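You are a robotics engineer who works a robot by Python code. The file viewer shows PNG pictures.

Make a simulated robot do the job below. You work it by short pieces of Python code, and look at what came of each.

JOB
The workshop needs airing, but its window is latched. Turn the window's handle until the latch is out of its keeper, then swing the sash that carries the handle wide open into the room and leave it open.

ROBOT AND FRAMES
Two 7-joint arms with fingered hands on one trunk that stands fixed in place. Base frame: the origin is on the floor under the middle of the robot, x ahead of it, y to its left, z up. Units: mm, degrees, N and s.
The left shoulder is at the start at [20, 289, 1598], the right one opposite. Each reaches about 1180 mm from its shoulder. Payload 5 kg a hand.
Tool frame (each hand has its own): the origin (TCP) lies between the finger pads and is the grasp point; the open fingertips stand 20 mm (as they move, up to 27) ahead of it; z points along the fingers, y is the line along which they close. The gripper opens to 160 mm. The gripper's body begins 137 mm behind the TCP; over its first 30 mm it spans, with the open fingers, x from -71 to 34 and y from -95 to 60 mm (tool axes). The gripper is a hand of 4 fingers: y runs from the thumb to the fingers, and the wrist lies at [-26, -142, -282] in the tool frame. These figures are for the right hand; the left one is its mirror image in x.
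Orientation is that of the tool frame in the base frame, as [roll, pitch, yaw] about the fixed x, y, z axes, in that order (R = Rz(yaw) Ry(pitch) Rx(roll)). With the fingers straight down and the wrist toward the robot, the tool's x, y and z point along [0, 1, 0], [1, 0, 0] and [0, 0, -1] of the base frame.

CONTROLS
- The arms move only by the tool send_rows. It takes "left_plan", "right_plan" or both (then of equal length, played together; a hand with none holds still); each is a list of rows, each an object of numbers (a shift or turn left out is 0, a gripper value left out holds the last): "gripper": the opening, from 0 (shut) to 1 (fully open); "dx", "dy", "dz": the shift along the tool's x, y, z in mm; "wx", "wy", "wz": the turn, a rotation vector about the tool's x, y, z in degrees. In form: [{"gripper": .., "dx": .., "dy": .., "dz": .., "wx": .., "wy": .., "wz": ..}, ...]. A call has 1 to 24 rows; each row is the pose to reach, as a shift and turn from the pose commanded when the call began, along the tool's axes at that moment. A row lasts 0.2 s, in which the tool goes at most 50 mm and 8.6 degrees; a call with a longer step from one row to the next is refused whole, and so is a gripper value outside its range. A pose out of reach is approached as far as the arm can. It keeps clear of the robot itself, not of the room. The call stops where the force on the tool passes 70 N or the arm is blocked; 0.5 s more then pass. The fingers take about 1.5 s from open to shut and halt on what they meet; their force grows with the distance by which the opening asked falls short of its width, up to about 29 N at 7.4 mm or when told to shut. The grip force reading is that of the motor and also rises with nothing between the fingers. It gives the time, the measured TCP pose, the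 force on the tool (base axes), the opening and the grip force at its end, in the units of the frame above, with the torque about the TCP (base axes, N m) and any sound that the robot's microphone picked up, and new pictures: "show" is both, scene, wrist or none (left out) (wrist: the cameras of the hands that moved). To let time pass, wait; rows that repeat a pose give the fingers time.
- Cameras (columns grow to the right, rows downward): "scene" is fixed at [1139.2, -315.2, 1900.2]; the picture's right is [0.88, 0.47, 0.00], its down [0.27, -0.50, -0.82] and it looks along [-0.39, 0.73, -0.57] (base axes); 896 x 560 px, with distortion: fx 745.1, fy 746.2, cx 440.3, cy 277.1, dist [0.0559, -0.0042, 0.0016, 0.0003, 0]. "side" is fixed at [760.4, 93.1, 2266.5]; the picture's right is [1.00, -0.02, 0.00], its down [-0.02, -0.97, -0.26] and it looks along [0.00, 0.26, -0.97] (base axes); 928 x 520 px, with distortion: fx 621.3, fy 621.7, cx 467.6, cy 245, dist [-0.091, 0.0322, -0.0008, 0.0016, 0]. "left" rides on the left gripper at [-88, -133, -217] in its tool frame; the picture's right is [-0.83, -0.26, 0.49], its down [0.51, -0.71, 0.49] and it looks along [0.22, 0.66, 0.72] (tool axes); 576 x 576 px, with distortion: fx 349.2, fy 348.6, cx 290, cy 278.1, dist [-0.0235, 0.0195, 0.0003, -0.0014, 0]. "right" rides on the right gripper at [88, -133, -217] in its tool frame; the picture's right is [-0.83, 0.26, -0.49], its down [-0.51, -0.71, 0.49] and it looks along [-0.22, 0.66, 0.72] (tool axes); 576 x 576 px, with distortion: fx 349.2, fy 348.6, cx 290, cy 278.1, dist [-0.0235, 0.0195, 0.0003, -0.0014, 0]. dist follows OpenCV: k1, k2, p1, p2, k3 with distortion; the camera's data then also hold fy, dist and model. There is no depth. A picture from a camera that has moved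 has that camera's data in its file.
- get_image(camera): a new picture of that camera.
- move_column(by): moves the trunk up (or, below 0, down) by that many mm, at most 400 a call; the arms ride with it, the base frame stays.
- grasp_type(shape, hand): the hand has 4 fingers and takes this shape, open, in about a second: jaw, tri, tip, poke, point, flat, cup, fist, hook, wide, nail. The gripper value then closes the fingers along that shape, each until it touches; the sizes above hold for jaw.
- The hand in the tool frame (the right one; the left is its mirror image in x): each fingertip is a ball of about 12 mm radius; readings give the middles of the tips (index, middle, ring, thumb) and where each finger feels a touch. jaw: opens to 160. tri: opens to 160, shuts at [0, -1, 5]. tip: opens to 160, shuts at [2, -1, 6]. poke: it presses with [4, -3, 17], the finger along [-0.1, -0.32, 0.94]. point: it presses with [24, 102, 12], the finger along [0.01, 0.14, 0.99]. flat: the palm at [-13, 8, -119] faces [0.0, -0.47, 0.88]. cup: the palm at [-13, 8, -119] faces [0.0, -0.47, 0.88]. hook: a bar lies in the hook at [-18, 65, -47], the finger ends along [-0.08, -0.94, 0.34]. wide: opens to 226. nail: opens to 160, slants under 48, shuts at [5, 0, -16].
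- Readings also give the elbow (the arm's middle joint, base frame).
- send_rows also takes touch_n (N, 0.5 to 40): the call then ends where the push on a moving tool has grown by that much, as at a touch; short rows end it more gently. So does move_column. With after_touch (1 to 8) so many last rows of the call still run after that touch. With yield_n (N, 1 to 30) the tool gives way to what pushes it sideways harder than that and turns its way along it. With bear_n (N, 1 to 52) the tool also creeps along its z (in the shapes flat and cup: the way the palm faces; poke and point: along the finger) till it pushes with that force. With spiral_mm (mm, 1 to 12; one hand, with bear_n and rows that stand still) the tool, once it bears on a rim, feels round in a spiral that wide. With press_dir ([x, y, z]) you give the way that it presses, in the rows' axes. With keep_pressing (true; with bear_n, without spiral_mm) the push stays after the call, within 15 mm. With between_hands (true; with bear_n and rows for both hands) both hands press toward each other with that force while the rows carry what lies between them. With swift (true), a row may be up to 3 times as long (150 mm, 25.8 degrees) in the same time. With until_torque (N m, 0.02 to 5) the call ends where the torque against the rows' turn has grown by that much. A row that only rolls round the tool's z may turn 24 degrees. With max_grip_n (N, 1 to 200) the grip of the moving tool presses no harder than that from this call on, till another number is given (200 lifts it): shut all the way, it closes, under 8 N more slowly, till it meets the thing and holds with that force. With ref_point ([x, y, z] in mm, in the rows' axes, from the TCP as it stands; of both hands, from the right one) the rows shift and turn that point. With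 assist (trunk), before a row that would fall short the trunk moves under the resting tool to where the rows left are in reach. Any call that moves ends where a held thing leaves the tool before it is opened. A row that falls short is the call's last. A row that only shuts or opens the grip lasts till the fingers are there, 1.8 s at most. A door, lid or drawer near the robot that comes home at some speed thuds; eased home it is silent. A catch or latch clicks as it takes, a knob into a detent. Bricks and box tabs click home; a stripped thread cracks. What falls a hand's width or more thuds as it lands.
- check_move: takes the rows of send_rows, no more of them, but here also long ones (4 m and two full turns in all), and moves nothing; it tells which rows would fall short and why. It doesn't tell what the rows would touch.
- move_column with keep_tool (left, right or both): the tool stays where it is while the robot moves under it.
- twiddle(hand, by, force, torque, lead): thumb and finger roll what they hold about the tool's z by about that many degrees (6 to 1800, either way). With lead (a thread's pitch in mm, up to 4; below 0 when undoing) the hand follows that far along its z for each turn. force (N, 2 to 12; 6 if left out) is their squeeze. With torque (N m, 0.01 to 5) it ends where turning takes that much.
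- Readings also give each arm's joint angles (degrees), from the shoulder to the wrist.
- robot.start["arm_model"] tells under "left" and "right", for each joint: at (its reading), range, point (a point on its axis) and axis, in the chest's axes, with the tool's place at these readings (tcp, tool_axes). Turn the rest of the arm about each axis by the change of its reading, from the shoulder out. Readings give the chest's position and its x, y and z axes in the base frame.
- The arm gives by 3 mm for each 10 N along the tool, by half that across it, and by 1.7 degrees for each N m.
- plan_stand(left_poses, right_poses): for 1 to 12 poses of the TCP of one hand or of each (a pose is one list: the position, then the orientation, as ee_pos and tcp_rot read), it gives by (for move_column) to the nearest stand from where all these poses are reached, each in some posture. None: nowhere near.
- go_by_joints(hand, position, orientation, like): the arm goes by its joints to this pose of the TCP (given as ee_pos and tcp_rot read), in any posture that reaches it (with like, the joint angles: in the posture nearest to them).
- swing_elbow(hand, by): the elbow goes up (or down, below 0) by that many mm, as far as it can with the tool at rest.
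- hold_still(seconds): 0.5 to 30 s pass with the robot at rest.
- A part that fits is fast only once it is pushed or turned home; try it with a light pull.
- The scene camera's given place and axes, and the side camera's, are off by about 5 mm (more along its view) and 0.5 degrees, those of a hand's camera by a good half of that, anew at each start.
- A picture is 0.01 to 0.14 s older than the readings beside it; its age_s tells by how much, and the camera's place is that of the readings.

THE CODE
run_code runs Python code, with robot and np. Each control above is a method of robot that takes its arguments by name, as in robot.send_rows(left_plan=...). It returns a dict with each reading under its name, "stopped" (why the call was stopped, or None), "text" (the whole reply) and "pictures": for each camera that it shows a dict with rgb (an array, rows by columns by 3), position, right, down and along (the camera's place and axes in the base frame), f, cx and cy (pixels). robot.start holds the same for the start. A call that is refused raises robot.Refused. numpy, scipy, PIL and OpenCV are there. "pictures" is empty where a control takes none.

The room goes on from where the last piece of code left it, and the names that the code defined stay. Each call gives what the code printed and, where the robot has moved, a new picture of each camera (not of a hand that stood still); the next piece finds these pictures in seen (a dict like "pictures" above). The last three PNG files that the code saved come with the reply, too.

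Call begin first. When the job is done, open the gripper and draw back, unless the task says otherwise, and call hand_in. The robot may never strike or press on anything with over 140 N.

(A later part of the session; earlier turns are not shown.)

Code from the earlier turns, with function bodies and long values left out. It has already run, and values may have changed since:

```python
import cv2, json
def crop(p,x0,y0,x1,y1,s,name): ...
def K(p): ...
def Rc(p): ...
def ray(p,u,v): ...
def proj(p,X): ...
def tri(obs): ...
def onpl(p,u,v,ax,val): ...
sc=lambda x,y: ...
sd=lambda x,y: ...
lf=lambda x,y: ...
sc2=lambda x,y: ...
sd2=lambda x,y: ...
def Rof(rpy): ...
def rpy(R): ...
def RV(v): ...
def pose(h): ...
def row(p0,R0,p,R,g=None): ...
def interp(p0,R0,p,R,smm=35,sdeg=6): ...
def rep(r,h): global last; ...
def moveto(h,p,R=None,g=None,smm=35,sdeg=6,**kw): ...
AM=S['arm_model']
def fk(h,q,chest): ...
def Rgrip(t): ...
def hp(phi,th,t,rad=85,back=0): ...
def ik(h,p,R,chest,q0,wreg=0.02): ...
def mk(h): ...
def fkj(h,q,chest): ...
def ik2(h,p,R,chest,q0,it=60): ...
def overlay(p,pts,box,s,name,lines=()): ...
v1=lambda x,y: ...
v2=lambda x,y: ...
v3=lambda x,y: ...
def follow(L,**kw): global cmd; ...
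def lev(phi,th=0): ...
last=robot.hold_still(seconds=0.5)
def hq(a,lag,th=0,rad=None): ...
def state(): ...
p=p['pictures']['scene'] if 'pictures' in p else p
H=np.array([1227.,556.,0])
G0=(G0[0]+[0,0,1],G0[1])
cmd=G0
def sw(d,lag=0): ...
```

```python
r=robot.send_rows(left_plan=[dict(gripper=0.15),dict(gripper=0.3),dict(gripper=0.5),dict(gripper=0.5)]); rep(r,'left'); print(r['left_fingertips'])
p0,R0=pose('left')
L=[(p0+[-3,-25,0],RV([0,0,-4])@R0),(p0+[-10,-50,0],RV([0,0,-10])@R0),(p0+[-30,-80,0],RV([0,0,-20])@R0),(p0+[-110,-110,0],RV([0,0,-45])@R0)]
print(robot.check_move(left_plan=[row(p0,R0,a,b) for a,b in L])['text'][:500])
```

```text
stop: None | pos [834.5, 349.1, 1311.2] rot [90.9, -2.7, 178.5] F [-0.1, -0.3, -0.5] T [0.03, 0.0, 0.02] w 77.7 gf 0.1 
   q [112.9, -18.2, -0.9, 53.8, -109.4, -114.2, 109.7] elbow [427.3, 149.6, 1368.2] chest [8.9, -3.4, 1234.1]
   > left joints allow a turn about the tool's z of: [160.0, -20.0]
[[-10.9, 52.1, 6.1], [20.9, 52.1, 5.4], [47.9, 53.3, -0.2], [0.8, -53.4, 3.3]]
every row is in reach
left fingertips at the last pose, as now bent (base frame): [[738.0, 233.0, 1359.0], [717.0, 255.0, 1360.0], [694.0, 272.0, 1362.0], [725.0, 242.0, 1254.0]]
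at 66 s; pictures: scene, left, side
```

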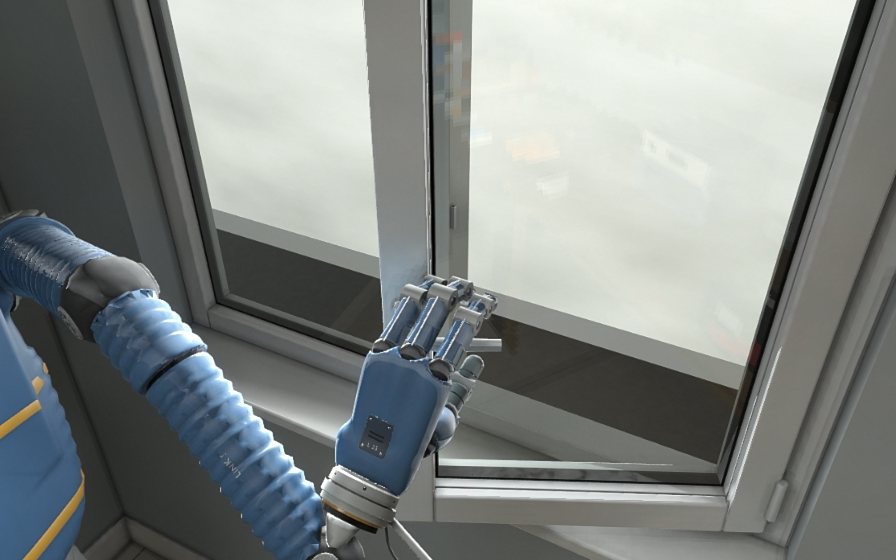

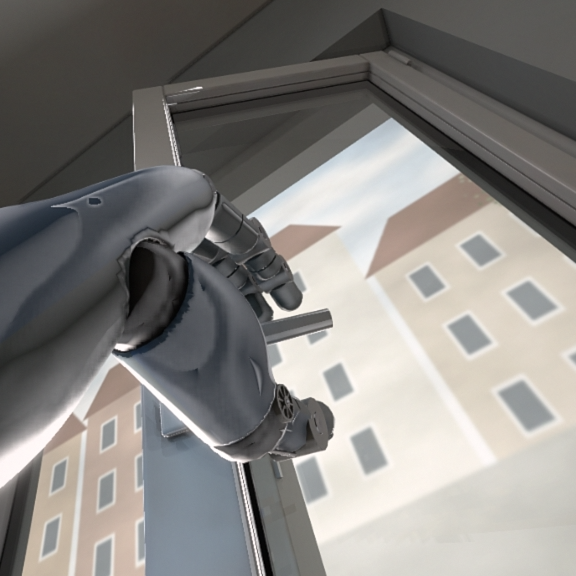

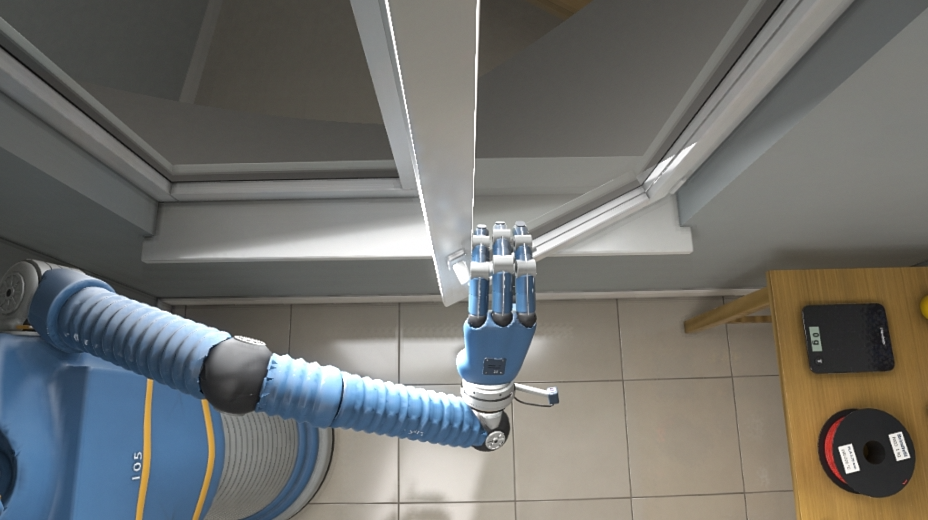

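```python
cmd=(p0,R0); LL=[]; a=(p0,R0)
for b in L[:3]: LL+=interp(*a,*b,12,3); a=b
r=follow(LL,touch_n=6)
if not r['stopped']: r=follow(interp(*L[2],p0+[-150,-110,0],RV([0,0,-55])@R0,25,5))
def Rpush(yaw,pit):
    # fingers on top, tool z heading 'yaw', 'pit' degrees under level
    B=np.array([[0,1,0],[0,0,1],[1,0,0]],float).T
    return RV([0,0,yaw])@RV([0,pit,0])@B
TIP=np.array([-24,102,1.])   # middle of the index tip, shape point
def cpt(th,rr=540,off=86,z=1480):
    t=np.radians(th); return np.array([H[0],H[1],z])+rr*np.array([-np.cos(t),-np.sin(t),0])+off*np.array([-np.sin(t),np.cos(t),0])
def pp(c,yaw,pit): R=Rpush(yaw,pit); return c-R@TIP,R
for cz in (1240,1400,1550):
  for z in (1150,1480):
    for pit in (25,45):
        q=np.array(last['left_joint angles']); ch=np.array([10,0,cz]); o=[]
        for c,yaw in [(np.array([620,260,z]),20),(np.array([620,430,z]),5),(cpt(24,z=z),0),(cpt(40,z=z),0),(cpt(55,z=z),-3),(cpt(70,z=z),-8),(cpt(80,z=z),-12),(cpt(88,z=z),-14)]:
            q,e,ps,m=ik2('left',*pp(c,yaw,pit),ch,q,40); o.append('%d/%d'%(m,ps[3][1]) if e<2 else 'X%d'%e)
        print(cz,z,pit,o,q.round())
```

```text
stop: None | pos [804.1, 268.5, 1305.8] rot [90.8, -2.7, 158.2] F [0.3, -0.2, -0.1] T [0.02, -0.02, 0.02] w 77.7 gf 0.0 
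   q [126.9, -23.2, 7.9, 81.5, -110.4, -111.0, 131.2] elbow [367.5, 108.3, 1456.5] chest [8.6, -4.7, 1234.7]
   > left joints allow a turn about the tool's z of: [210.0, -10.0]
   err [-0.4 -0.6 -5.4] [ 0.1 -0.  -0.3] tips [[-10.9, 52.1, 6.1], [20.9, 52.1, 5.4], [47.9, 53.3, -0.2], [0.8, -53.4, 3.3]]
stop: None | pos [686.4, 236.7, 1307.0] rot [90.7, -2.6, 123.3] F [-0.3, -0.1, 0.4] T [0.0, 0.02, 0.01] w 77.7 gf 0.0 
   q [144.9, -17.5, 17.2, 127.1, -129.3, -114.9, 166.5] elbow [291.5, 144.5, 1565.7] chest [6.2, -2.4, 1234.8]
   > left joints allow a turn about the tool's z of: [60.0, 0.0]
   err [ 1.9 -2.4 -4.2] [ 0.  -0.2 -0.2] tips [[-10.9, 52.1, 6.1], [20.9, 52.1, 5.4], [47.9, 53.3, -0.2], [0.8, -53.4, 3.3]]
1240 1150 25 ['X112', 'X261', 'X265', 'X144', 'X91', 'X88', 'X102', 'X98'] [ 103.  -13.   -4.   56. -164.  -54.  172.]
1240 1150 45 ['X95', 'X395', 'X313', 'X131', 'X69', 'X61', 'X65', 'X40'] [  87.   21.   86.   64. -164.  -29.   87.]
1240 1480 25 ['X44', 'X24', 'X2', 'X47', 'X59', 'X67', 'X82', 'X94'] [ 119.    9.   44.   58. -164.  -30.  146.]
1240 1480 45 ['5/583', '7/732', '16/727', '18/672', '27/591', '26/505', '32/439', '36/362'] [ 115.   14.   75.   50. -116.  -27.   49.]
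1400 1150 25 ['X194', 'X304', 'X244', 'X130', 'X88', 'X82', 'X87', 'X68'] [  78.  -14.  -19.   29. -164.  -51.  172.]
1400 1150 45 ['X36', 'X245', 'X279', 'X147', 'X86', 'X78', 'X92', 'X95'] [ 100.   -7.    8.   57. -164.  -37.  172.]
1400 1480 25 ['X88', 'X342', 'X307', 'X148', 'X84', 'X82', 'X99', 'X102'] [ 118.   -7.    8.   64. -164.  -46.  172.]
1400 1480 45 ['X75', 'X58', '5/735', '7/684', '7/594', '7/512', '8/458', '15/395'] [ 109.   18.   67.   62. -149.  -25.   86.]
1550 1150 25 ['X159', 'X240', 'X202', 'X116', 'X80', 'X66', 'X46', 'X87'] [  64.  -12.  -36.   18. -160.  -51.  172.]
1550 1150 45 ['X53', 'X212', 'X232', 'X136', 'X88', 'X79', 'X86', 'X68'] [  78.  -12.  -13.   32. -164.  -33.  172.]
1550 1480 25 ['X92', 'X259', 'X266', 'X146', 'X91', 'X88', 'X102', 'X100'] [ 105.  -12.   -2.   58. -164.  -53.  172.]
1550 1480 45 ['X103', 'X428', 'X311', 'X114', 'X62', 'X53', 'X51', 'X27'] [  87.   21.   89.   64. -164.  -30.   81.]
at 74 s; pictures: scene, left, side
```

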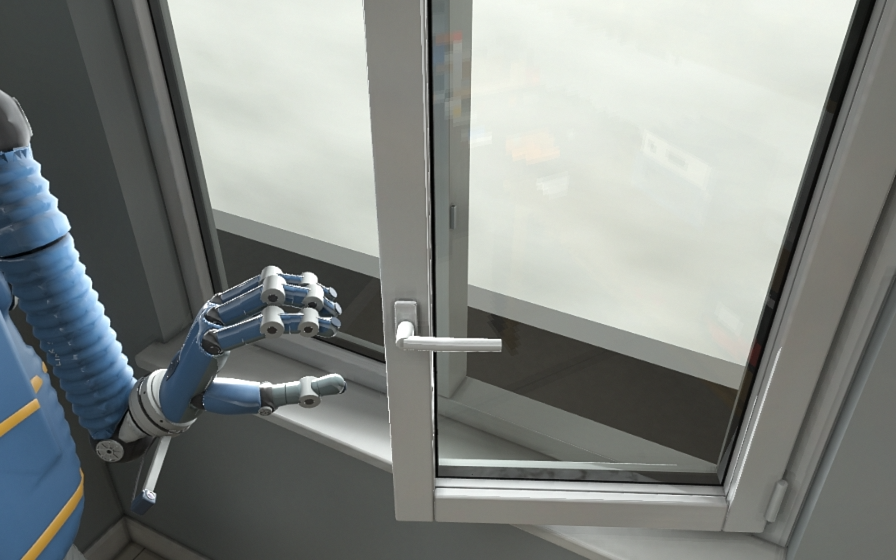

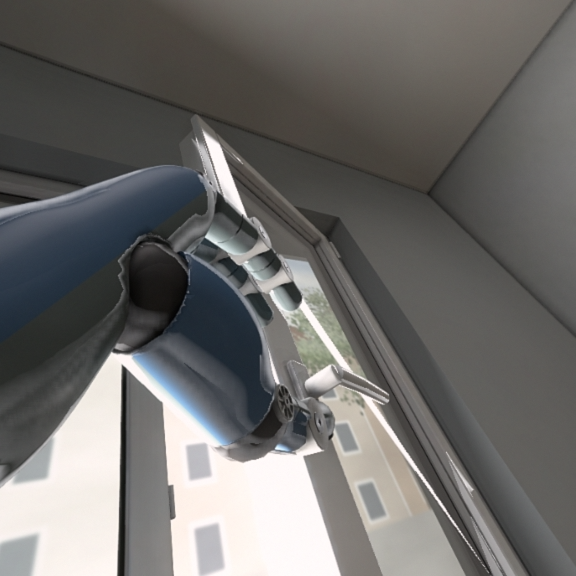

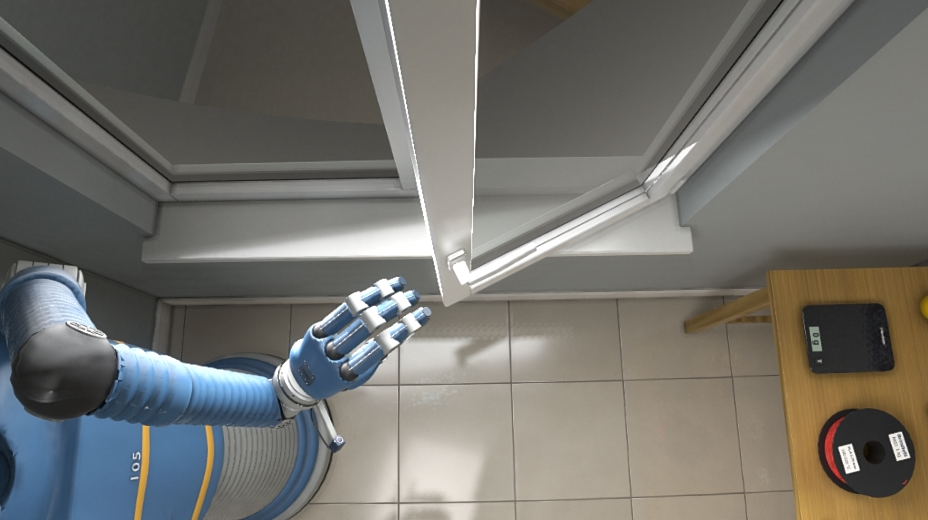

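```python
V5=dict(seen)
def ik3(h,p,R,chest,q0,it=40,ey=290):
    lo,hi=np.array(AM[h]['range']).T; q=np.array(q0,float)
    for k in range(it):
        a,b,ps,J=fkj(h,q,chest); e=np.r_[p-a,200*cv2.Rodrigues(R@b.T)[0][:,0]]
        Jp=J.T@np.linalg.inv(J@J.T+100*np.eye(6))
        g=np.exp(-(q-lo)/8)-np.exp(-(hi-q)/8); g[1]-=(ps[3][1]-ey)/400
        dq=np.degrees(Jp@e)+(np.eye(7)-Jp@J)@(g*8)*(k<it-8)
        dq*=min(1,15/(np.abs(dq).max()+1e-9)); q=np.clip(q+dq,lo,hi)
    return q,np.linalg.norm(e),ps,min((q-lo).min(),(hi-q).min())
LA=np.array([0,0.613,0.79])
def Rp(yaw,pit,roll): return Rpush(yaw,pit)@RV(LA*roll)
def pp(c,yaw,pit,roll=0): R=Rp(yaw,pit,roll); return c-R@TIP,R
for cz,z in ((1240,1150),(1550,1480),(1650,1480)):
  for roll,q0 in ((0,[150,0,0,120,10,40,0]),(-45,[150,0,0,120,10,40,-45]),(-90,[150,0,0,120,10,40,-90]),(0,[40,10,-130,120,-100,30,0]),(0,[150,0,0,120,-170,-40,170])):
    for pit in (38,60):
        q=np.array(q0,float); ch=np.array([10,0,cz]); o=[]; qs=[]
        for c,yaw in [(np.array([640,430,z]),5),(cpt(24,z=z),0),(cpt(40,z=z),0),(cpt(55,z=z),-3),(cpt(70,z=z),-8),(cpt(80,z=z),-12),(cpt(88,z=z),-14)]:
            q,e,ps,m=ik3('left',*pp(c,yaw,pit,roll),ch,q,40); o.append('%d/%d'%(m,ps[3][1]) if e<2 else 'X%d'%e); qs.append(q)
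        print(cz,z,roll,pit,o,qs[0].round(),q.round())
```

```text
1240 1150 0 38 ['X27', '5/333', '7/302', '21/299', '25/297', '25/297', '25/291'] [134.   8. -30. 144. -23. 105.  10.] [109.   2.  24.  62. -11.  38. -15.]
1240 1150 0 60 ['X35', '5/288', '8/278', '19/279', '22/275', '22/275', '20/254'] [158.  -2. -35. 144. -36.  60.  23.] [119.  -3.  16.  58.  15.   5. -28.]
1240 1150 -45 38 ['X25', '5/342', '8/302', '22/298', '25/296', '25/295', '25/287'] [132.  16. -21. 144. -22. 106.  44.] [105.   2.  29.  61. -11.  40.  25.]
1240 1150 -45 60 ['X76', '2/298', '6/286', '21/286', '23/282', '23/280', '20/257'] [159.   4. -28. 144. -27.  61.  56.] [118.  -2.  20.  62.  22.  10.   7.]
1240 1150 -90 38 ['X39', '3/342', '8/300', '24/296', '25/293', '25/292', '24/281'] [134.  24. -10. 144. -21. 104.  75.] [103.   2.  35.  61.  -9.  41.  62.]
1240 1150 -90 60 ['X105', '0/606', '6/351', '22/299', '24/286', '24/280', '20/252'] [149.  90.  31. 144.  25.  69.  -9.] [117.  -2.  26.  63.  35.  14.  35.]
1240 1150 0 38 ['X30', '5/229', 'X132', 'X246', 'X269', 'X200', 'X90'] [   7.   -7. -142.  144. -146.  -70.  -26.] [  55.  -23. -147.   63. -164.  -31.  -54.]
1240 1150 0 60 ['X35', 'X9', 'X67', 'X132', 'X160', 'X127', 'X127'] [  26.   11. -147.  144. -156. -111.   -7.] [  65.  -21. -147.   62. -164.  -57.  -22.]
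1240 1150 0 38 ['X293', 'X302', 'X148', 'X82', 'X77', 'X94', 'X99'] [ 144.   10.  -28.  144. -164. -104.  172.] [ 111.   -5.   11.   65. -164.  -40.  172.]
1240 1150 0 60 ['X203', 'X162', '0/539', '6/422', '10/371', '15/344', '24/282'] [ 170.   43.  -26.  144. -164.  -43.  130.] [ 118.    1.   24.   58. -134.   -7.  114.]
1550 1480 0 38 ['X37', '4/327', '6/301', '20/299', '25/297', '25/298', '25/291'] [138.   7. -31. 144. -23. 102.  11.] [111.   2.  24.  63. -10.  37. -15.]
1550 1480 0 60 ['X30', '6/278', '8/271', '17/273', '22/270', '22/270', '19/250'] [161.  -5. -36. 144. -39.  58.  27.] [121.  -4.  14.  58.  15.   3. -26.]
1550 1480 -45 38 ['X37', '4/336', '7/302', '22/298', '25/296', '25/295', '25/288'] [136.  14. -22. 144. -22. 104.  45.] [107.   2.  28.  62. -10.  39.  25.]
1550 1480 -45 60 ['X75', '2/289', '6/282', '20/283', '23/279', '23/277', '20/252'] [162.   1. -29. 144. -29.  58.  59.] [120.  -3.  19.  62.  24.   9.   7.]
1550 1480 -90 38 ['X52', '1/336', '7/300', '23/296', '25/293', '25/292', '25/282'] [138.  23. -11. 144. -20. 102.  76.] [105.   2.  35.  62.  -8.  40.  62.]
1550 1480 -90 60 ['X102', '0/677', '6/388', '22/308', '25/287', '24/279', '19/248'] [150.  90.  35. 144.  29.  70. -11.] [119.  -3.  25.  63.  39.  13.  33.]
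1550 1480 0 38 ['X39', '4/233', 'X121', 'X239', 'X264', 'X197', 'X88'] [  10.   -7. -142.  144. -148.  -74.  -24.] [  57.  -23. -147.   64. -164.  -32.  -52.]
1550 1480 0 60 ['X47', 'X15', 'X78', 'X128', 'X157', 'X128', 'X129'] [  28.   16. -147.  144. -154. -112.   -1.] [  67.  -20. -147.   62. -164.  -58.  -21.]
1550 1480 0 38 ['X309', 'X309', 'X147', 'X79', 'X76', 'X93', 'X99'] [ 149.   11.  -29.  144. -164. -101.  172.] [ 113.   -4.   12.   65. -164.  -39.  172.]
1550 1480 0 60 ['X210', 'X179', '2/527', '7/415', '12/364', '18/334', '22/269'] [ 170.   40.  -25.  144. -164.  -40.  132.] [ 120.   -1.   20.   58. -132.   -5.  115.]
1650 1480 0 38 ['2/418', '9/360', '11/305', '25/299', '25/296', '25/296', '24/287'] [122.  15. -23. 142. -22. 112.   4.] [101.   2.  25.  57. -15.  41. -14.]
1650 1480 0 60 ['X30', '6/309', '8/293', '22/290', '24/286', '24/285', '22/267'] [145.   3. -32. 144. -29.  73.  16.] [112.  -1.  19.  58.  11.  11. -29.]
1650 1480 -45 38 ['3/463', '7/370', '13/306', '25/297', '25/294', '25/293', '24/282'] [119.  22. -15. 141. -24. 112.  38.] [ 97.   2.  30.  55. -15.  42.  26.]
1650 1480 -45 60 ['X55', '3/315', '7/296', '22/293', '24/288', '24/287', '22/269'] [144.  10. -25. 144. -23.  75.  49.] [111.  -0.  24.  61.  15.  16.   9.]
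1650 1480 -90 38 ['1/512', '7/372', '14/304', '25/295', '25/292', '25/289', '24/275'] [119.  30.  -4. 142. -26. 110.  69.] [ 95.   1.  37.  56. -14.  43.  64.]
1650 1480 -90 60 ['X78', '1/326', '7/296', '23/292', '25/287', '24/284', '22/264'] [149.  25. -12. 144. -12.  71.  73.] [110.  -1.  30.  61.  24.  19.  40.]
1650 1480 0 38 ['2/230', '5/217', 'X130', 'X277', 'X288', 'X196', 'X57'] [  -4.  -10. -144.  142. -140.  -55.  -33.] [  52.  -23. -147.   58. -152.  -26.  -67.]
1650 1480 0 60 ['X22', '1/272', 'X53', 'X152', 'X175', 'X127', 'X117'] [  15.    1. -147.  144. -158.  -98.  -15.] [  60.  -22. -147.   61. -164.  -51.  -26.]
1650 1480 0 38 ['X245', 'X278', 'X149', 'X88', 'X83', 'X98', 'X100'] [ 125.    8.  -25.  144. -164. -113.  172.] [ 104.   -8.    5.   61. -164.  -44.  172.]
1650 1480 0 60 ['X187', 'X114', 'X32', 'X2', '3/398', '8/377', '19/321'] [ 170.   59.  -26.  144. -164.  -54.  121.] [ 108.    7.   37.   58. -145.  -15.  109.]
at 74 s; pictures: none, as the robot has not moved
```

```python
def sashdist(P_,th):
    t=np.radians(th); u=np.array([-np.cos(t),-np.sin(t)]); n=np.array([-np.sin(t),np.cos(t)])
    d=P_[:,:2]-H[:2]; a=d@u; b=d@n
    return np.hypot(np.maximum(0,np.maximum(a-570,-a)),np.maximum(0,np.maximum(b-80,8-b))).min()
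ch=np.array([10,0,1560.]); z=1180
for pit in (75,90):
    q=np.array([150,0,-30,130,-60,50,50.]); 
    for c,yaw in [(np.array([620,330,z+60]),10),(np.array([620,440,z]),0),(cpt(24,z=z),0),(cpt(40,z=z),0),(cpt(55,z=z),-3),(cpt(62,z=z),-8)]:
        q,e,ps,m=ik3('left',*pp(c,yaw,pit),ch,q,60); print(pit,c.round(),q.round(),round(e),round(m),ps[3].round(),ps[5].round())
HP=np.array([[-24,115,12],[60,104,12],[-11,66,17],[0,-66,15],[80,100,-100],[-45,100,-100],[80,-107,-206],[-88,-133,-217]],float)
q0=np.array(last['left_joint angles'])
for tgt,yaw in (([620,330,1260],10),([640,240,1300],20)):
  T1=pp(np.array(tgt,float),yaw,85); q1,e,ps,m=ik3('left',*T1,ch,[150,0,-30,130,-60,50,50.],60); print(q1.round(),e,m)
  for s in np.linspace(0,1,9):
    p,R,ps,J=fkj('left',q0+(q1-q0)*s,ch); W=HP@R.T+p; print('  ',p.round(),'maxy',W[:,1].max().round(),'sash',sashdist(W,24.5).round(),'elbow',ps[3].round(),'wrist',ps[5].round())
```

```text
75 [ 620  330 1240] [136.   2.  -7. 144.   1.  62.   5.] 40 0 [ 351.  303. 1862.] [ 330.  329. 1449.]
75 [ 620  440 1180] [118.   2. -34. 135. -33.  75.  23.] 0 9 [ 424.  320. 1750.] [ 311.  490. 1390.]
75 [ 699.  415. 1180.] [122.   1. -27. 127. -29.  63.  24.] 0 17 [ 414.  309. 1773.] [ 389.  465. 1390.]
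75 [ 758.  275. 1180.] [126.   2.  -5. 124.  -6.  50.   4.] 0 20 [ 398.  302. 1800.] [ 449.  325. 1390.]
75 [ 847.  163. 1180.] [123.   2.   9. 110.   9.  39. -13.] 0 25 [ 411.  295. 1778.] [ 540.  230. 1390.]
75 [ 898.  120. 1180.] [119.   3.  12. 100.   8.  31. -18.] 0 26 [ 423.  300. 1755.] [ 598.  213. 1390.]
90 [ 620  330 1240] [148.  -3. -10. 140.  -9.  29.  15.] 0 4 [ 284.  272. 1923.] [ 370.  337. 1523.]
90 [ 620  440 1180] [133.   3. -31. 131. -47.  44.  31.] 0 13 [ 364.  329. 1844.] [ 376.  490. 1463.]
90 [ 699.  415. 1180.] [132.   1. -26. 122. -47.  36.  38.] 0 22 [ 371.  309. 1837.] [ 454.  465. 1463.]
90 [ 758.  275. 1180.] [133.  -3.  -7. 118. -20.  22.  20.] 0 20 [ 365.  271. 1846.] [ 514.  325. 1463.]
90 [ 847.  163. 1180.] [129.  -7.   1. 102.  -5.  10.  10.] 0 16 [ 385.  228. 1814.] [ 605.  226. 1463.]
90 [ 898.  120. 1180.] [124.  -6.   4.  90.  -6.   3.   5.] 0 17 [ 404.  238. 1785.] [ 662.  204. 1463.]
[148.  -1.  -9. 144.  -4.  37.   9.] 1.2710574864626038e-13 0.1450070922417126
   [ 677.  240. 1642.] maxy 293.0 sash 59.0 elbow [ 287.  142. 1891.] wrist [ 424.  111. 1501.]
   [ 638.  375. 1529.] maxy 426.0 sash 0.0 elbow [ 288.  160. 1897.] wrist [ 423.  143. 1505.]
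   [ 541.  452. 1418.] maxy 524.0 sash 28.0 elbow [ 288.  177. 1903.] wrist [ 419.  175. 1509.]
   [ 433.  459. 1324.] maxy 555.0 sash 109.0 elbow [ 288.  194. 1908.] wrist [ 412.  205. 1513.]
   [ 357.  410. 1256.] maxy 517.0 sash 171.0 elbow [ 287.  212. 1913.] wrist [ 403.  234. 1516.]
   [ 336.  339. 1215.] maxy 437.0 sash 204.0 elbow [ 286.  230. 1917.] wrist [ 392.  262. 1518.]
   [ 371.  285. 1202.] maxy 389.0 sash 189.0 elbow [ 284.  248. 1921.] wrist [ 379.  288. 1519.]
   [ 442.  279. 1215.] maxy 383.0 sash 129.0 elbow [ 282.  266. 1924.] wrist [ 364.  311. 1520.]
   [ 516.  336. 1252.] maxy 431.0 sash 63.0 elbow [ 279.  284. 1926.] wrist [ 347.  333. 1521.]
[154.  -2.  15. 140.  51.  34. -22.] 2.5579538487363607e-13 4.456614874573205
   [ 677.  240. 1642.] maxy 293.0 sash 59.0 elbow [ 287.  142. 1891.] wrist [ 424.  111. 1501.]
   [ 613.  373. 1522.] maxy 427.0 sash 0.0 elbow [ 283.  157. 1900.] wrist [ 419.  123. 1510.]
   [ 489.  419. 1401.] maxy 500.0 sash 68.0 elbow [ 278.  171. 1908.] wrist [ 414.  134. 1518.]
   [ 372.  372. 1307.] maxy 479.0 sash 160.0 elbow [ 273.  185. 1916.] wrist [ 408.  146. 1527.]
   [ 311.  269. 1252.] maxy 376.0 sash 249.0 elbow [ 268.  200. 1924.] wrist [ 402.  156. 1534.]
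   [ 325.  164. 1232.] maxy 276.0 sash 262.0 elbow [ 262.  215. 1931.] wrist [ 395.  167. 1541.]
   [ 397.  107. 1239.] maxy 223.0 sash 223.0 elbow [ 256.  230. 1938.] wrist [ 387.  177. 1548.]
   [ 486.  129. 1262.] maxy 248.0 sash 151.0 elbow [ 249.  244. 1944.] wrist [ 379.  187. 1555.]
   [ 536.  228. 1292.] maxy 334.0 sash 86.0 elbow [ 242.  259. 1949.] wrist [ 371.  196. 1560.]
at 74 s; pictures: none, as the robot has not moved
```

```python
T1=pp(np.array([610,340,1180.]),0,88); q3,e,ps,m=ik3('left',*T1,ch,[135,0,-15,128,-30,30,20.],60); print(q3.round(),e,m)
WP=[q0,np.array([140,-15,17,120,-156,-100,160.]),np.array([138,-12,12,120,-150,-50,155.]),np.array([136,-8,5,120,-140,-12,145.]),q3]
for a,b in zip(WP[:-1],WP[1:]):
  print('seg')
  for s in np.linspace(0,1,6)[1:]:
    p,R,ps,J=fkj('left',a+(b-a)*s,ch); W=HP@R.T+p; print('  ',p.round(),'minx',W[:,0].min().round(),'maxy',W[:,1].max().round(),'sash',sashdist(W,24.5).round(),'elbow',ps[3].round(),'wrist',ps[5].round())
r=robot.move_column(by=325); rep(r,'left')
```

```text
[136.   1. -17. 139. -25.  44.  15.] 1.2710574864626038e-13 5.173262649021041
seg
   [ 701.  216. 1628.] minx 476.0 maxy 270.0 sash 59.0 elbow [ 293.  146. 1887.] wrist [ 433.  108. 1499.]
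   [ 723.  190. 1615.] minx 492.0 maxy 244.0 sash 84.0 elbow [ 299.  150. 1883.] wrist [ 441.  106. 1496.]
   [ 742.  164. 1601.] minx 509.0 maxy 216.0 sash 119.0 elbow [ 305.  154. 1879.] wrist [ 450.  105. 1494.]
   [ 759.  136. 1588.] minx 524.0 maxy 185.0 sash 158.0 elbow [ 312.  157. 1875.] wrist [ 459.  103. 1492.]
   [ 773.  108. 1574.] minx 539.0 maxy 163.0 sash 177.0 elbow [ 318.  161. 1871.] wrist [ 467.  101. 1489.]
seg
   [ 786.  124. 1517.] minx 546.0 maxy 173.0 sash 164.0 elbow [ 321.  166. 1870.] wrist [ 471.  110. 1488.]
   [ 789.  140. 1459.] minx 547.0 maxy 185.0 sash 155.0 elbow [ 324.  171. 1869.] wrist [ 474.  120. 1486.]
   [ 782.  155. 1401.] minx 541.0 maxy 201.0 sash 148.0 elbow [ 327.  176. 1867.] wrist [ 477.  129. 1484.]
   [ 764.  167. 1346.] minx 533.0 maxy 215.0 sash 140.0 elbow [ 330.  181. 1866.] wrist [ 480.  138. 1482.]
   [ 738.  176. 1296.] minx 523.0 maxy 227.0 sash 129.0 elbow [ 333.  187. 1865.] wrist [ 482.  148. 1480.]
seg
   [ 713.  195. 1261.] minx 517.0 maxy 248.0 sash 108.0 elbow [ 336.  194. 1864.] wrist [ 486.  161. 1479.]
   [ 684.  209. 1230.] minx 511.0 maxy 265.0 sash 87.0 elbow [ 340.  200. 1862.] wrist [ 489.  174. 1477.]
   [ 652.  219. 1203.] minx 504.0 maxy 277.0 sash 67.0 elbow [ 343.  207. 1861.] wrist [ 491.  187. 1475.]
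   [ 617.  224. 1182.] minx 496.0 maxy 284.0 sash 46.0 elbow [ 346.  214. 1860.] wrist [ 494.  201. 1473.]
   [ 582.  224. 1166.] minx 489.0 maxy 290.0 sash 37.0 elbow [ 348.  221. 1858.] wrist [ 495.  214. 1471.]
seg
   [ 489.  254. 1148.] minx 423.0 maxy 324.0 sash 74.0 elbow [ 351.  238. 1859.] wrist [ 475.  257. 1464.]
   [ 436.  247. 1146.] minx 372.0 maxy 344.0 sash 119.0 elbow [ 352.  255. 1860.] wrist [ 450.  297. 1459.]
   [ 435.  242. 1153.] minx 369.0 maxy 368.0 sash 123.0 elbow [ 353.  272. 1860.] wrist [ 421.  333. 1456.]
   [ 471.  274. 1161.] minx 380.0 maxy 399.0 sash 88.0 elbow [ 353.  289. 1860.] wrist [ 390.  364. 1454.]
   [ 508.  364. 1177.] minx 368.0 maxy 444.0 sash 69.0 elbow [ 353.  306. 1860.] wrist [ 356.  390. 1454.]
stop: None | pos [686.3, 235.6, 1632.2] rot [90.7, -2.6, 123.4] F [0.1, -0.4, 0.2] T [-0.01, -0.02, 0.0] w 77.7 gf 0.0 
   q [145.1, -17.0, 17.5, 127.4, -129.7, -115.1, 166.1] elbow [290.3, 148.8, 1885.2] chest [7.9, -5.5, 1557.3]
at 78 s; pictures: scene, right, left, side
```

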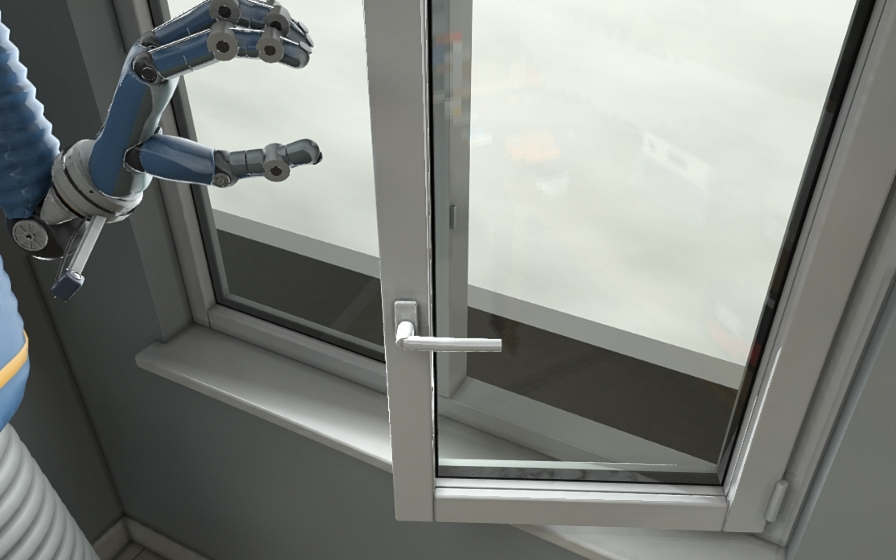

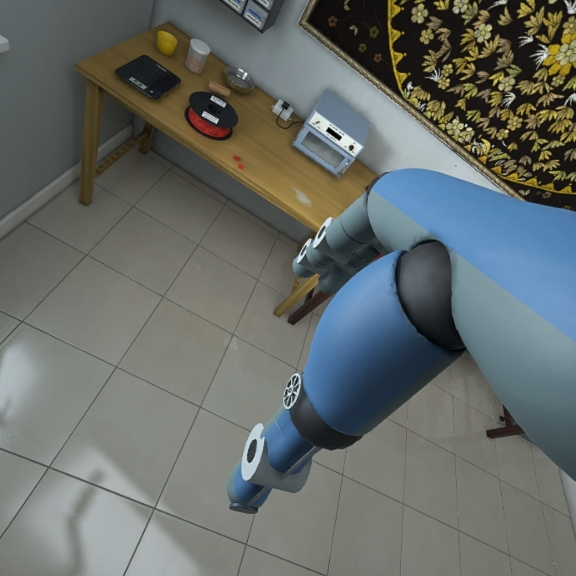

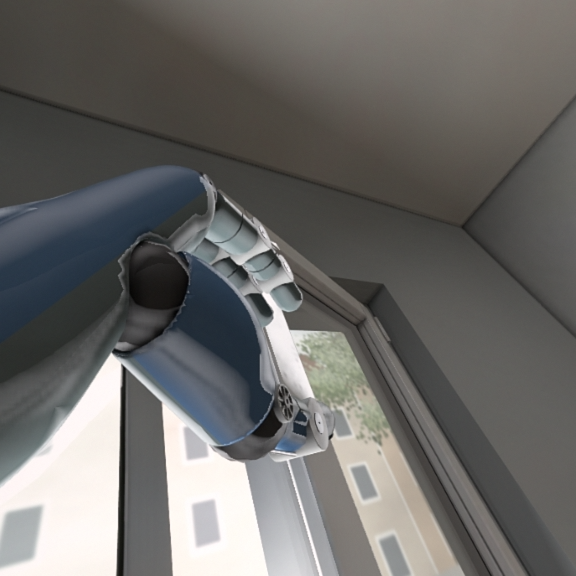

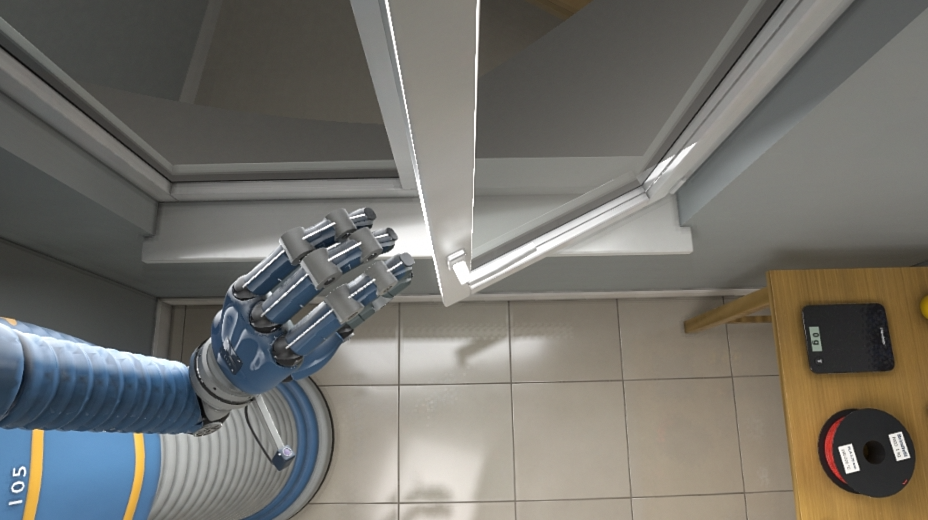

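```python
ch=np.array([10,0,1557.]); q0=np.array(last['left_joint angles'])
WP=[q0,np.array([140,-15,17,120,-156,-100,160.]),np.array([138,-15,15,121,-152,-50,155.]),np.array([136,-15,14,123,-150,-14,150.]),np.array([136,-12,3,126,-15,22,12.])]
mins=[]
for a,b in zip(WP[:-1],WP[1:]):
    mins.append(min(sashdist(HP@R.T+p,24.5) for p,R,_,_ in [fkj('left',a+(b-a)*s,ch) for s in np.linspace(0,1,12)]))
print(np.round(mins))
if min(mins)>50:
  for i,w in enumerate(WP[1:]):
    p,R,_=fk('left',w,ch)
    r=robot.go_by_joints(hand='left',position=list(map(float,p)),orientation=list(map(float,rpy(R))),like=list(map(float,w))); rep(r,'left')
    if r['stopped'] or np.abs(np.array(r['left_joint angles'])-w).max()>25: break
    if i==0: r=robot.grasp_type(shape='point',hand='left'); last=r; print(r['left_fingertips'])
```

```text
[ 55. 175. 172. 106.]
stop: None | pos [773.8, 107.4, 1564.9] rot [100.4, -11.0, 99.6] F [-0.6, -0.2, 0.4] T [0.0, -0.01, -0.02] w 78.0 gf 0.0 
   q [140.6, -15.1, 17.4, 121.5, -155.3, -101.3, 160.5] elbow [319.2, 160.8, 1870.2] chest [9.3, -5.2, 1558.7]
[[-24.4, 100.7, -1.6], [16.6, -11.4, -87.0], [45.0, -16.9, -91.3], [-31.0, 50.2, -41.4]]
stop: None | pos [714.2, 121.4, 1272.6] rot [154.2, -16.1, 85.0] F [-0.2, 0.4, 0.2] T [-0.02, 0.01, -0.02] w 153.7 gf 0.1 
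   q [135.5, -5.9, 21.0, 122.6, -150.4, -56.6, 144.6] elbow [354.9, 233.5, 1857.1] chest [9.6, -3.7, 1559.2]
stop: None | pos [521.8, 118.6, 1137.5] rot [-166.4, -7.5, 71.5] F [0.2, 0.7, -0.7] T [-0.01, 0.07, -0.01] w 153.7 gf 0.0 
   q [135.5, -11.5, 16.4, 124.5, -142.7, -17.5, 140.7] elbow [349.6, 190.1, 1851.2] chest [9.2, -4.0, 1559.6]
stop: None | pos [553.1, 179.3, 1150.9] rot [-173.0, -2.7, 75.1] F [0.3, 1.1, -0.6] T [0.01, -0.01, 0.01] w 153.7 gf 0.1 
   q [136.5, -11.9, 3.2, 127.5, -13.6, 23.2, 10.8] elbow [347.5, 196.1, 1853.0] chest [9.2, -3.6, 1558.8]
at 90 s; pictures: scene, left, side
```

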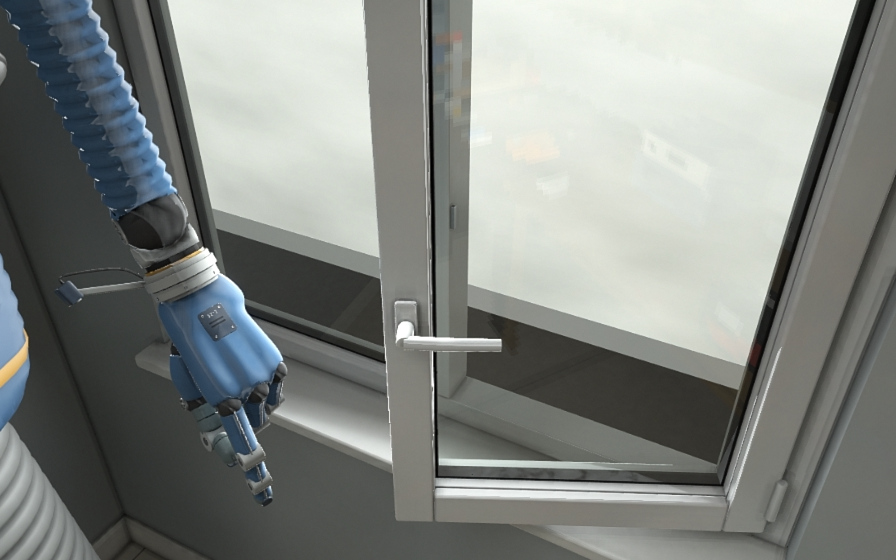

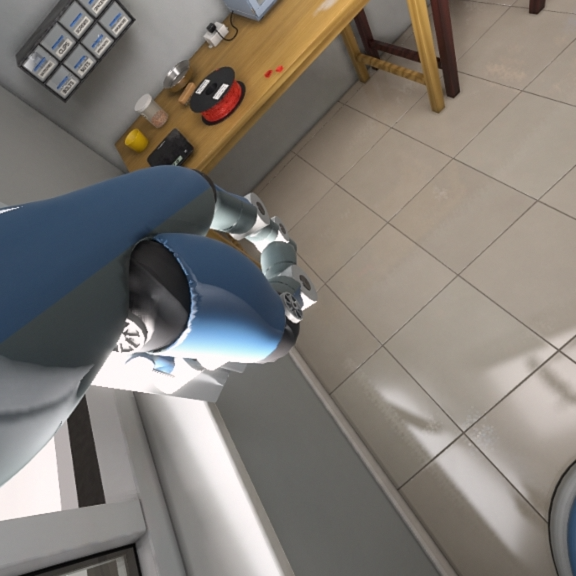

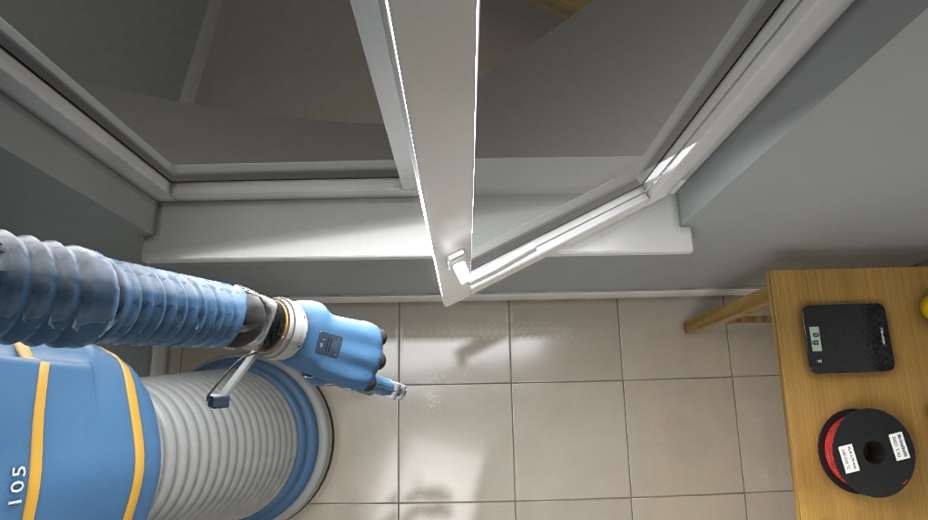

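```python
TIP=np.array([-24.4,100.7,-1.6])
T1=pp(np.array([625,340,1170.]),0,88); T2=pp(np.array([625,425,1170.]),0,88)
p0,R0=pose('left')
print(robot.check_move(left_plan=[row(p0,R0,*T1),row(p0,R0,*T2)])['text'][:300])
r=moveto('left',*T1,smm=25,sdeg=4)
```

```text
every row is in reach
left fingertips at the last pose, as now bent (base frame): [[626.0, 424.0, 1168.0], [512.0, 466.0, 1254.0], [507.0, 494.0, 1262.0], [572.0, 419.0, 1209.0]]
stop: None | pos [525.4, 362.2, 1166.8] rot [177.8, 0.3, 90.0] F [-0.4, 1.0, 0.2] T [-0.03, 0.01, -0.01] w 153.7 gf 0.1 
   q [136.1, 6.4, -14.3, 137.5, -20.5, 42.5, 7.5] elbow [348.8, 347.6, 1856.4] chest [8.5, -0.9, 1560.3]
   > left joints allow a turn about the tool's z of: [200.0, -60.0]
at 93 s; pictures: scene, left, side
```

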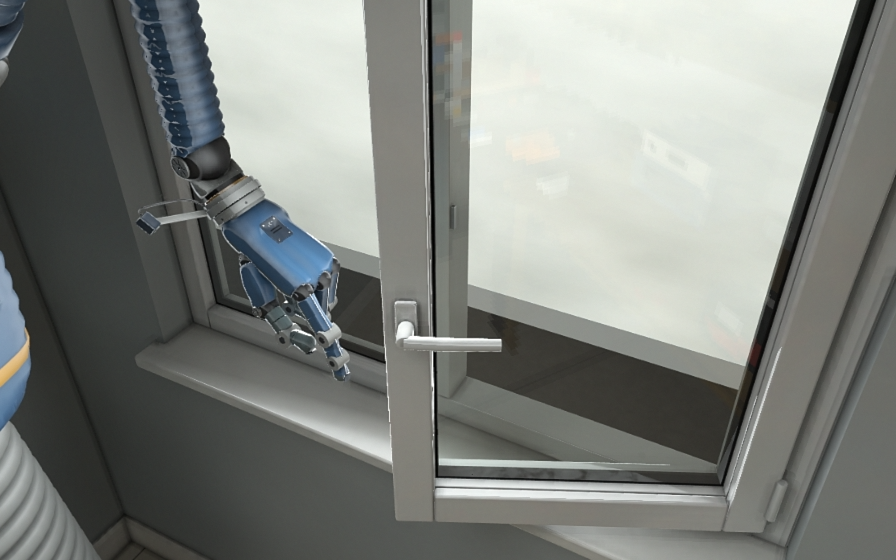

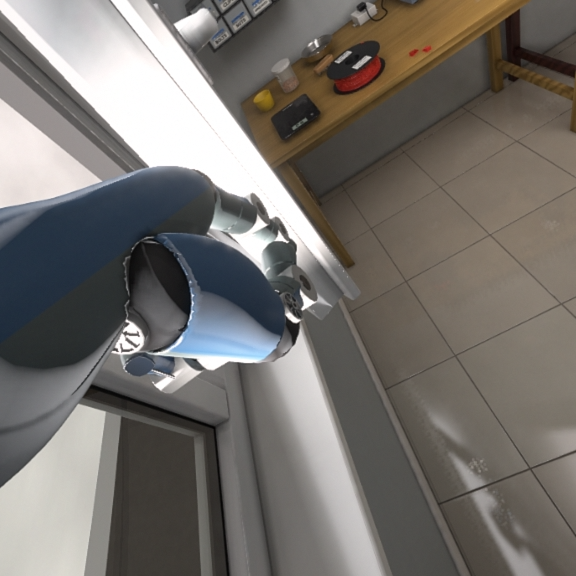

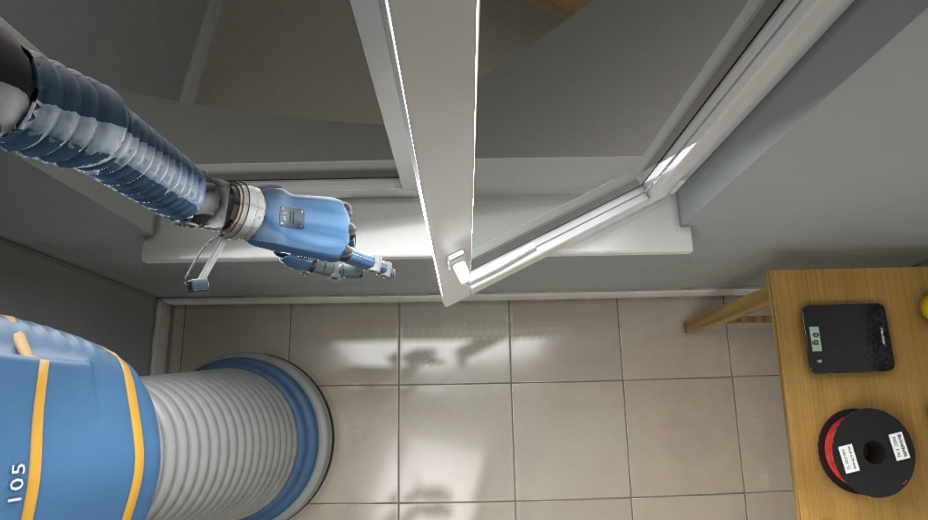

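```python
V6=dict(seen)
r=moveto('left',*T2,smm=15,sdeg=4,touch_n=6,show='wrist')
V7=r['pictures']
def sp(th,a,b,z):
    t=np.radians(th); return np.array([H[0],H[1],z])+a*np.array([-np.cos(t),-np.sin(t),0])+b*np.array([-np.sin(t),np.cos(t),0])
def tosash(X,th):
    t=np.radians(th); d=np.array(X[:2])-H[:2]; return round(d@[-np.cos(t),-np.sin(t)],1),round(d@[-np.sin(t),np.cos(t)],1)
c=tri([(V6['scene'],396,520),(V6['side'],445,306)]); print(c)
d=c[0][:2]-H[:2]; print('angle',np.degrees(np.arctan2(-d[1],-d[0]))+np.degrees(np.arctan2(13,566)),np.linalg.norm(d))
crop(V6['left'],0,0,400,400,2.5,'a.png'); crop(V7['left'],0,0,400,400,2.5,'b.png')
```

```text
stop: None | pos [526.2, 451.7, 1163.1] rot [178.1, 0.0, 90.1] F [0.2, 0.0, 0.8] T [0.06, 0.03, -0.03] w 153.7 gf 0.1 
   q [137.6, 16.8, -22.6, 132.4, -33.2, 38.7, 7.1] elbow [330.6, 430.5, 1854.2] chest [8.6, -0.6, 1560.7]
   > left joints allow a turn about the tool's z of: [220.0, -70.0]
(array([716.4, 320.1, 908.4]), [2.5, 2.5])
angle 26.112945478335202 562.4599274615036
at 97 s; pictures: scene, left, side, a.png, b.png
```

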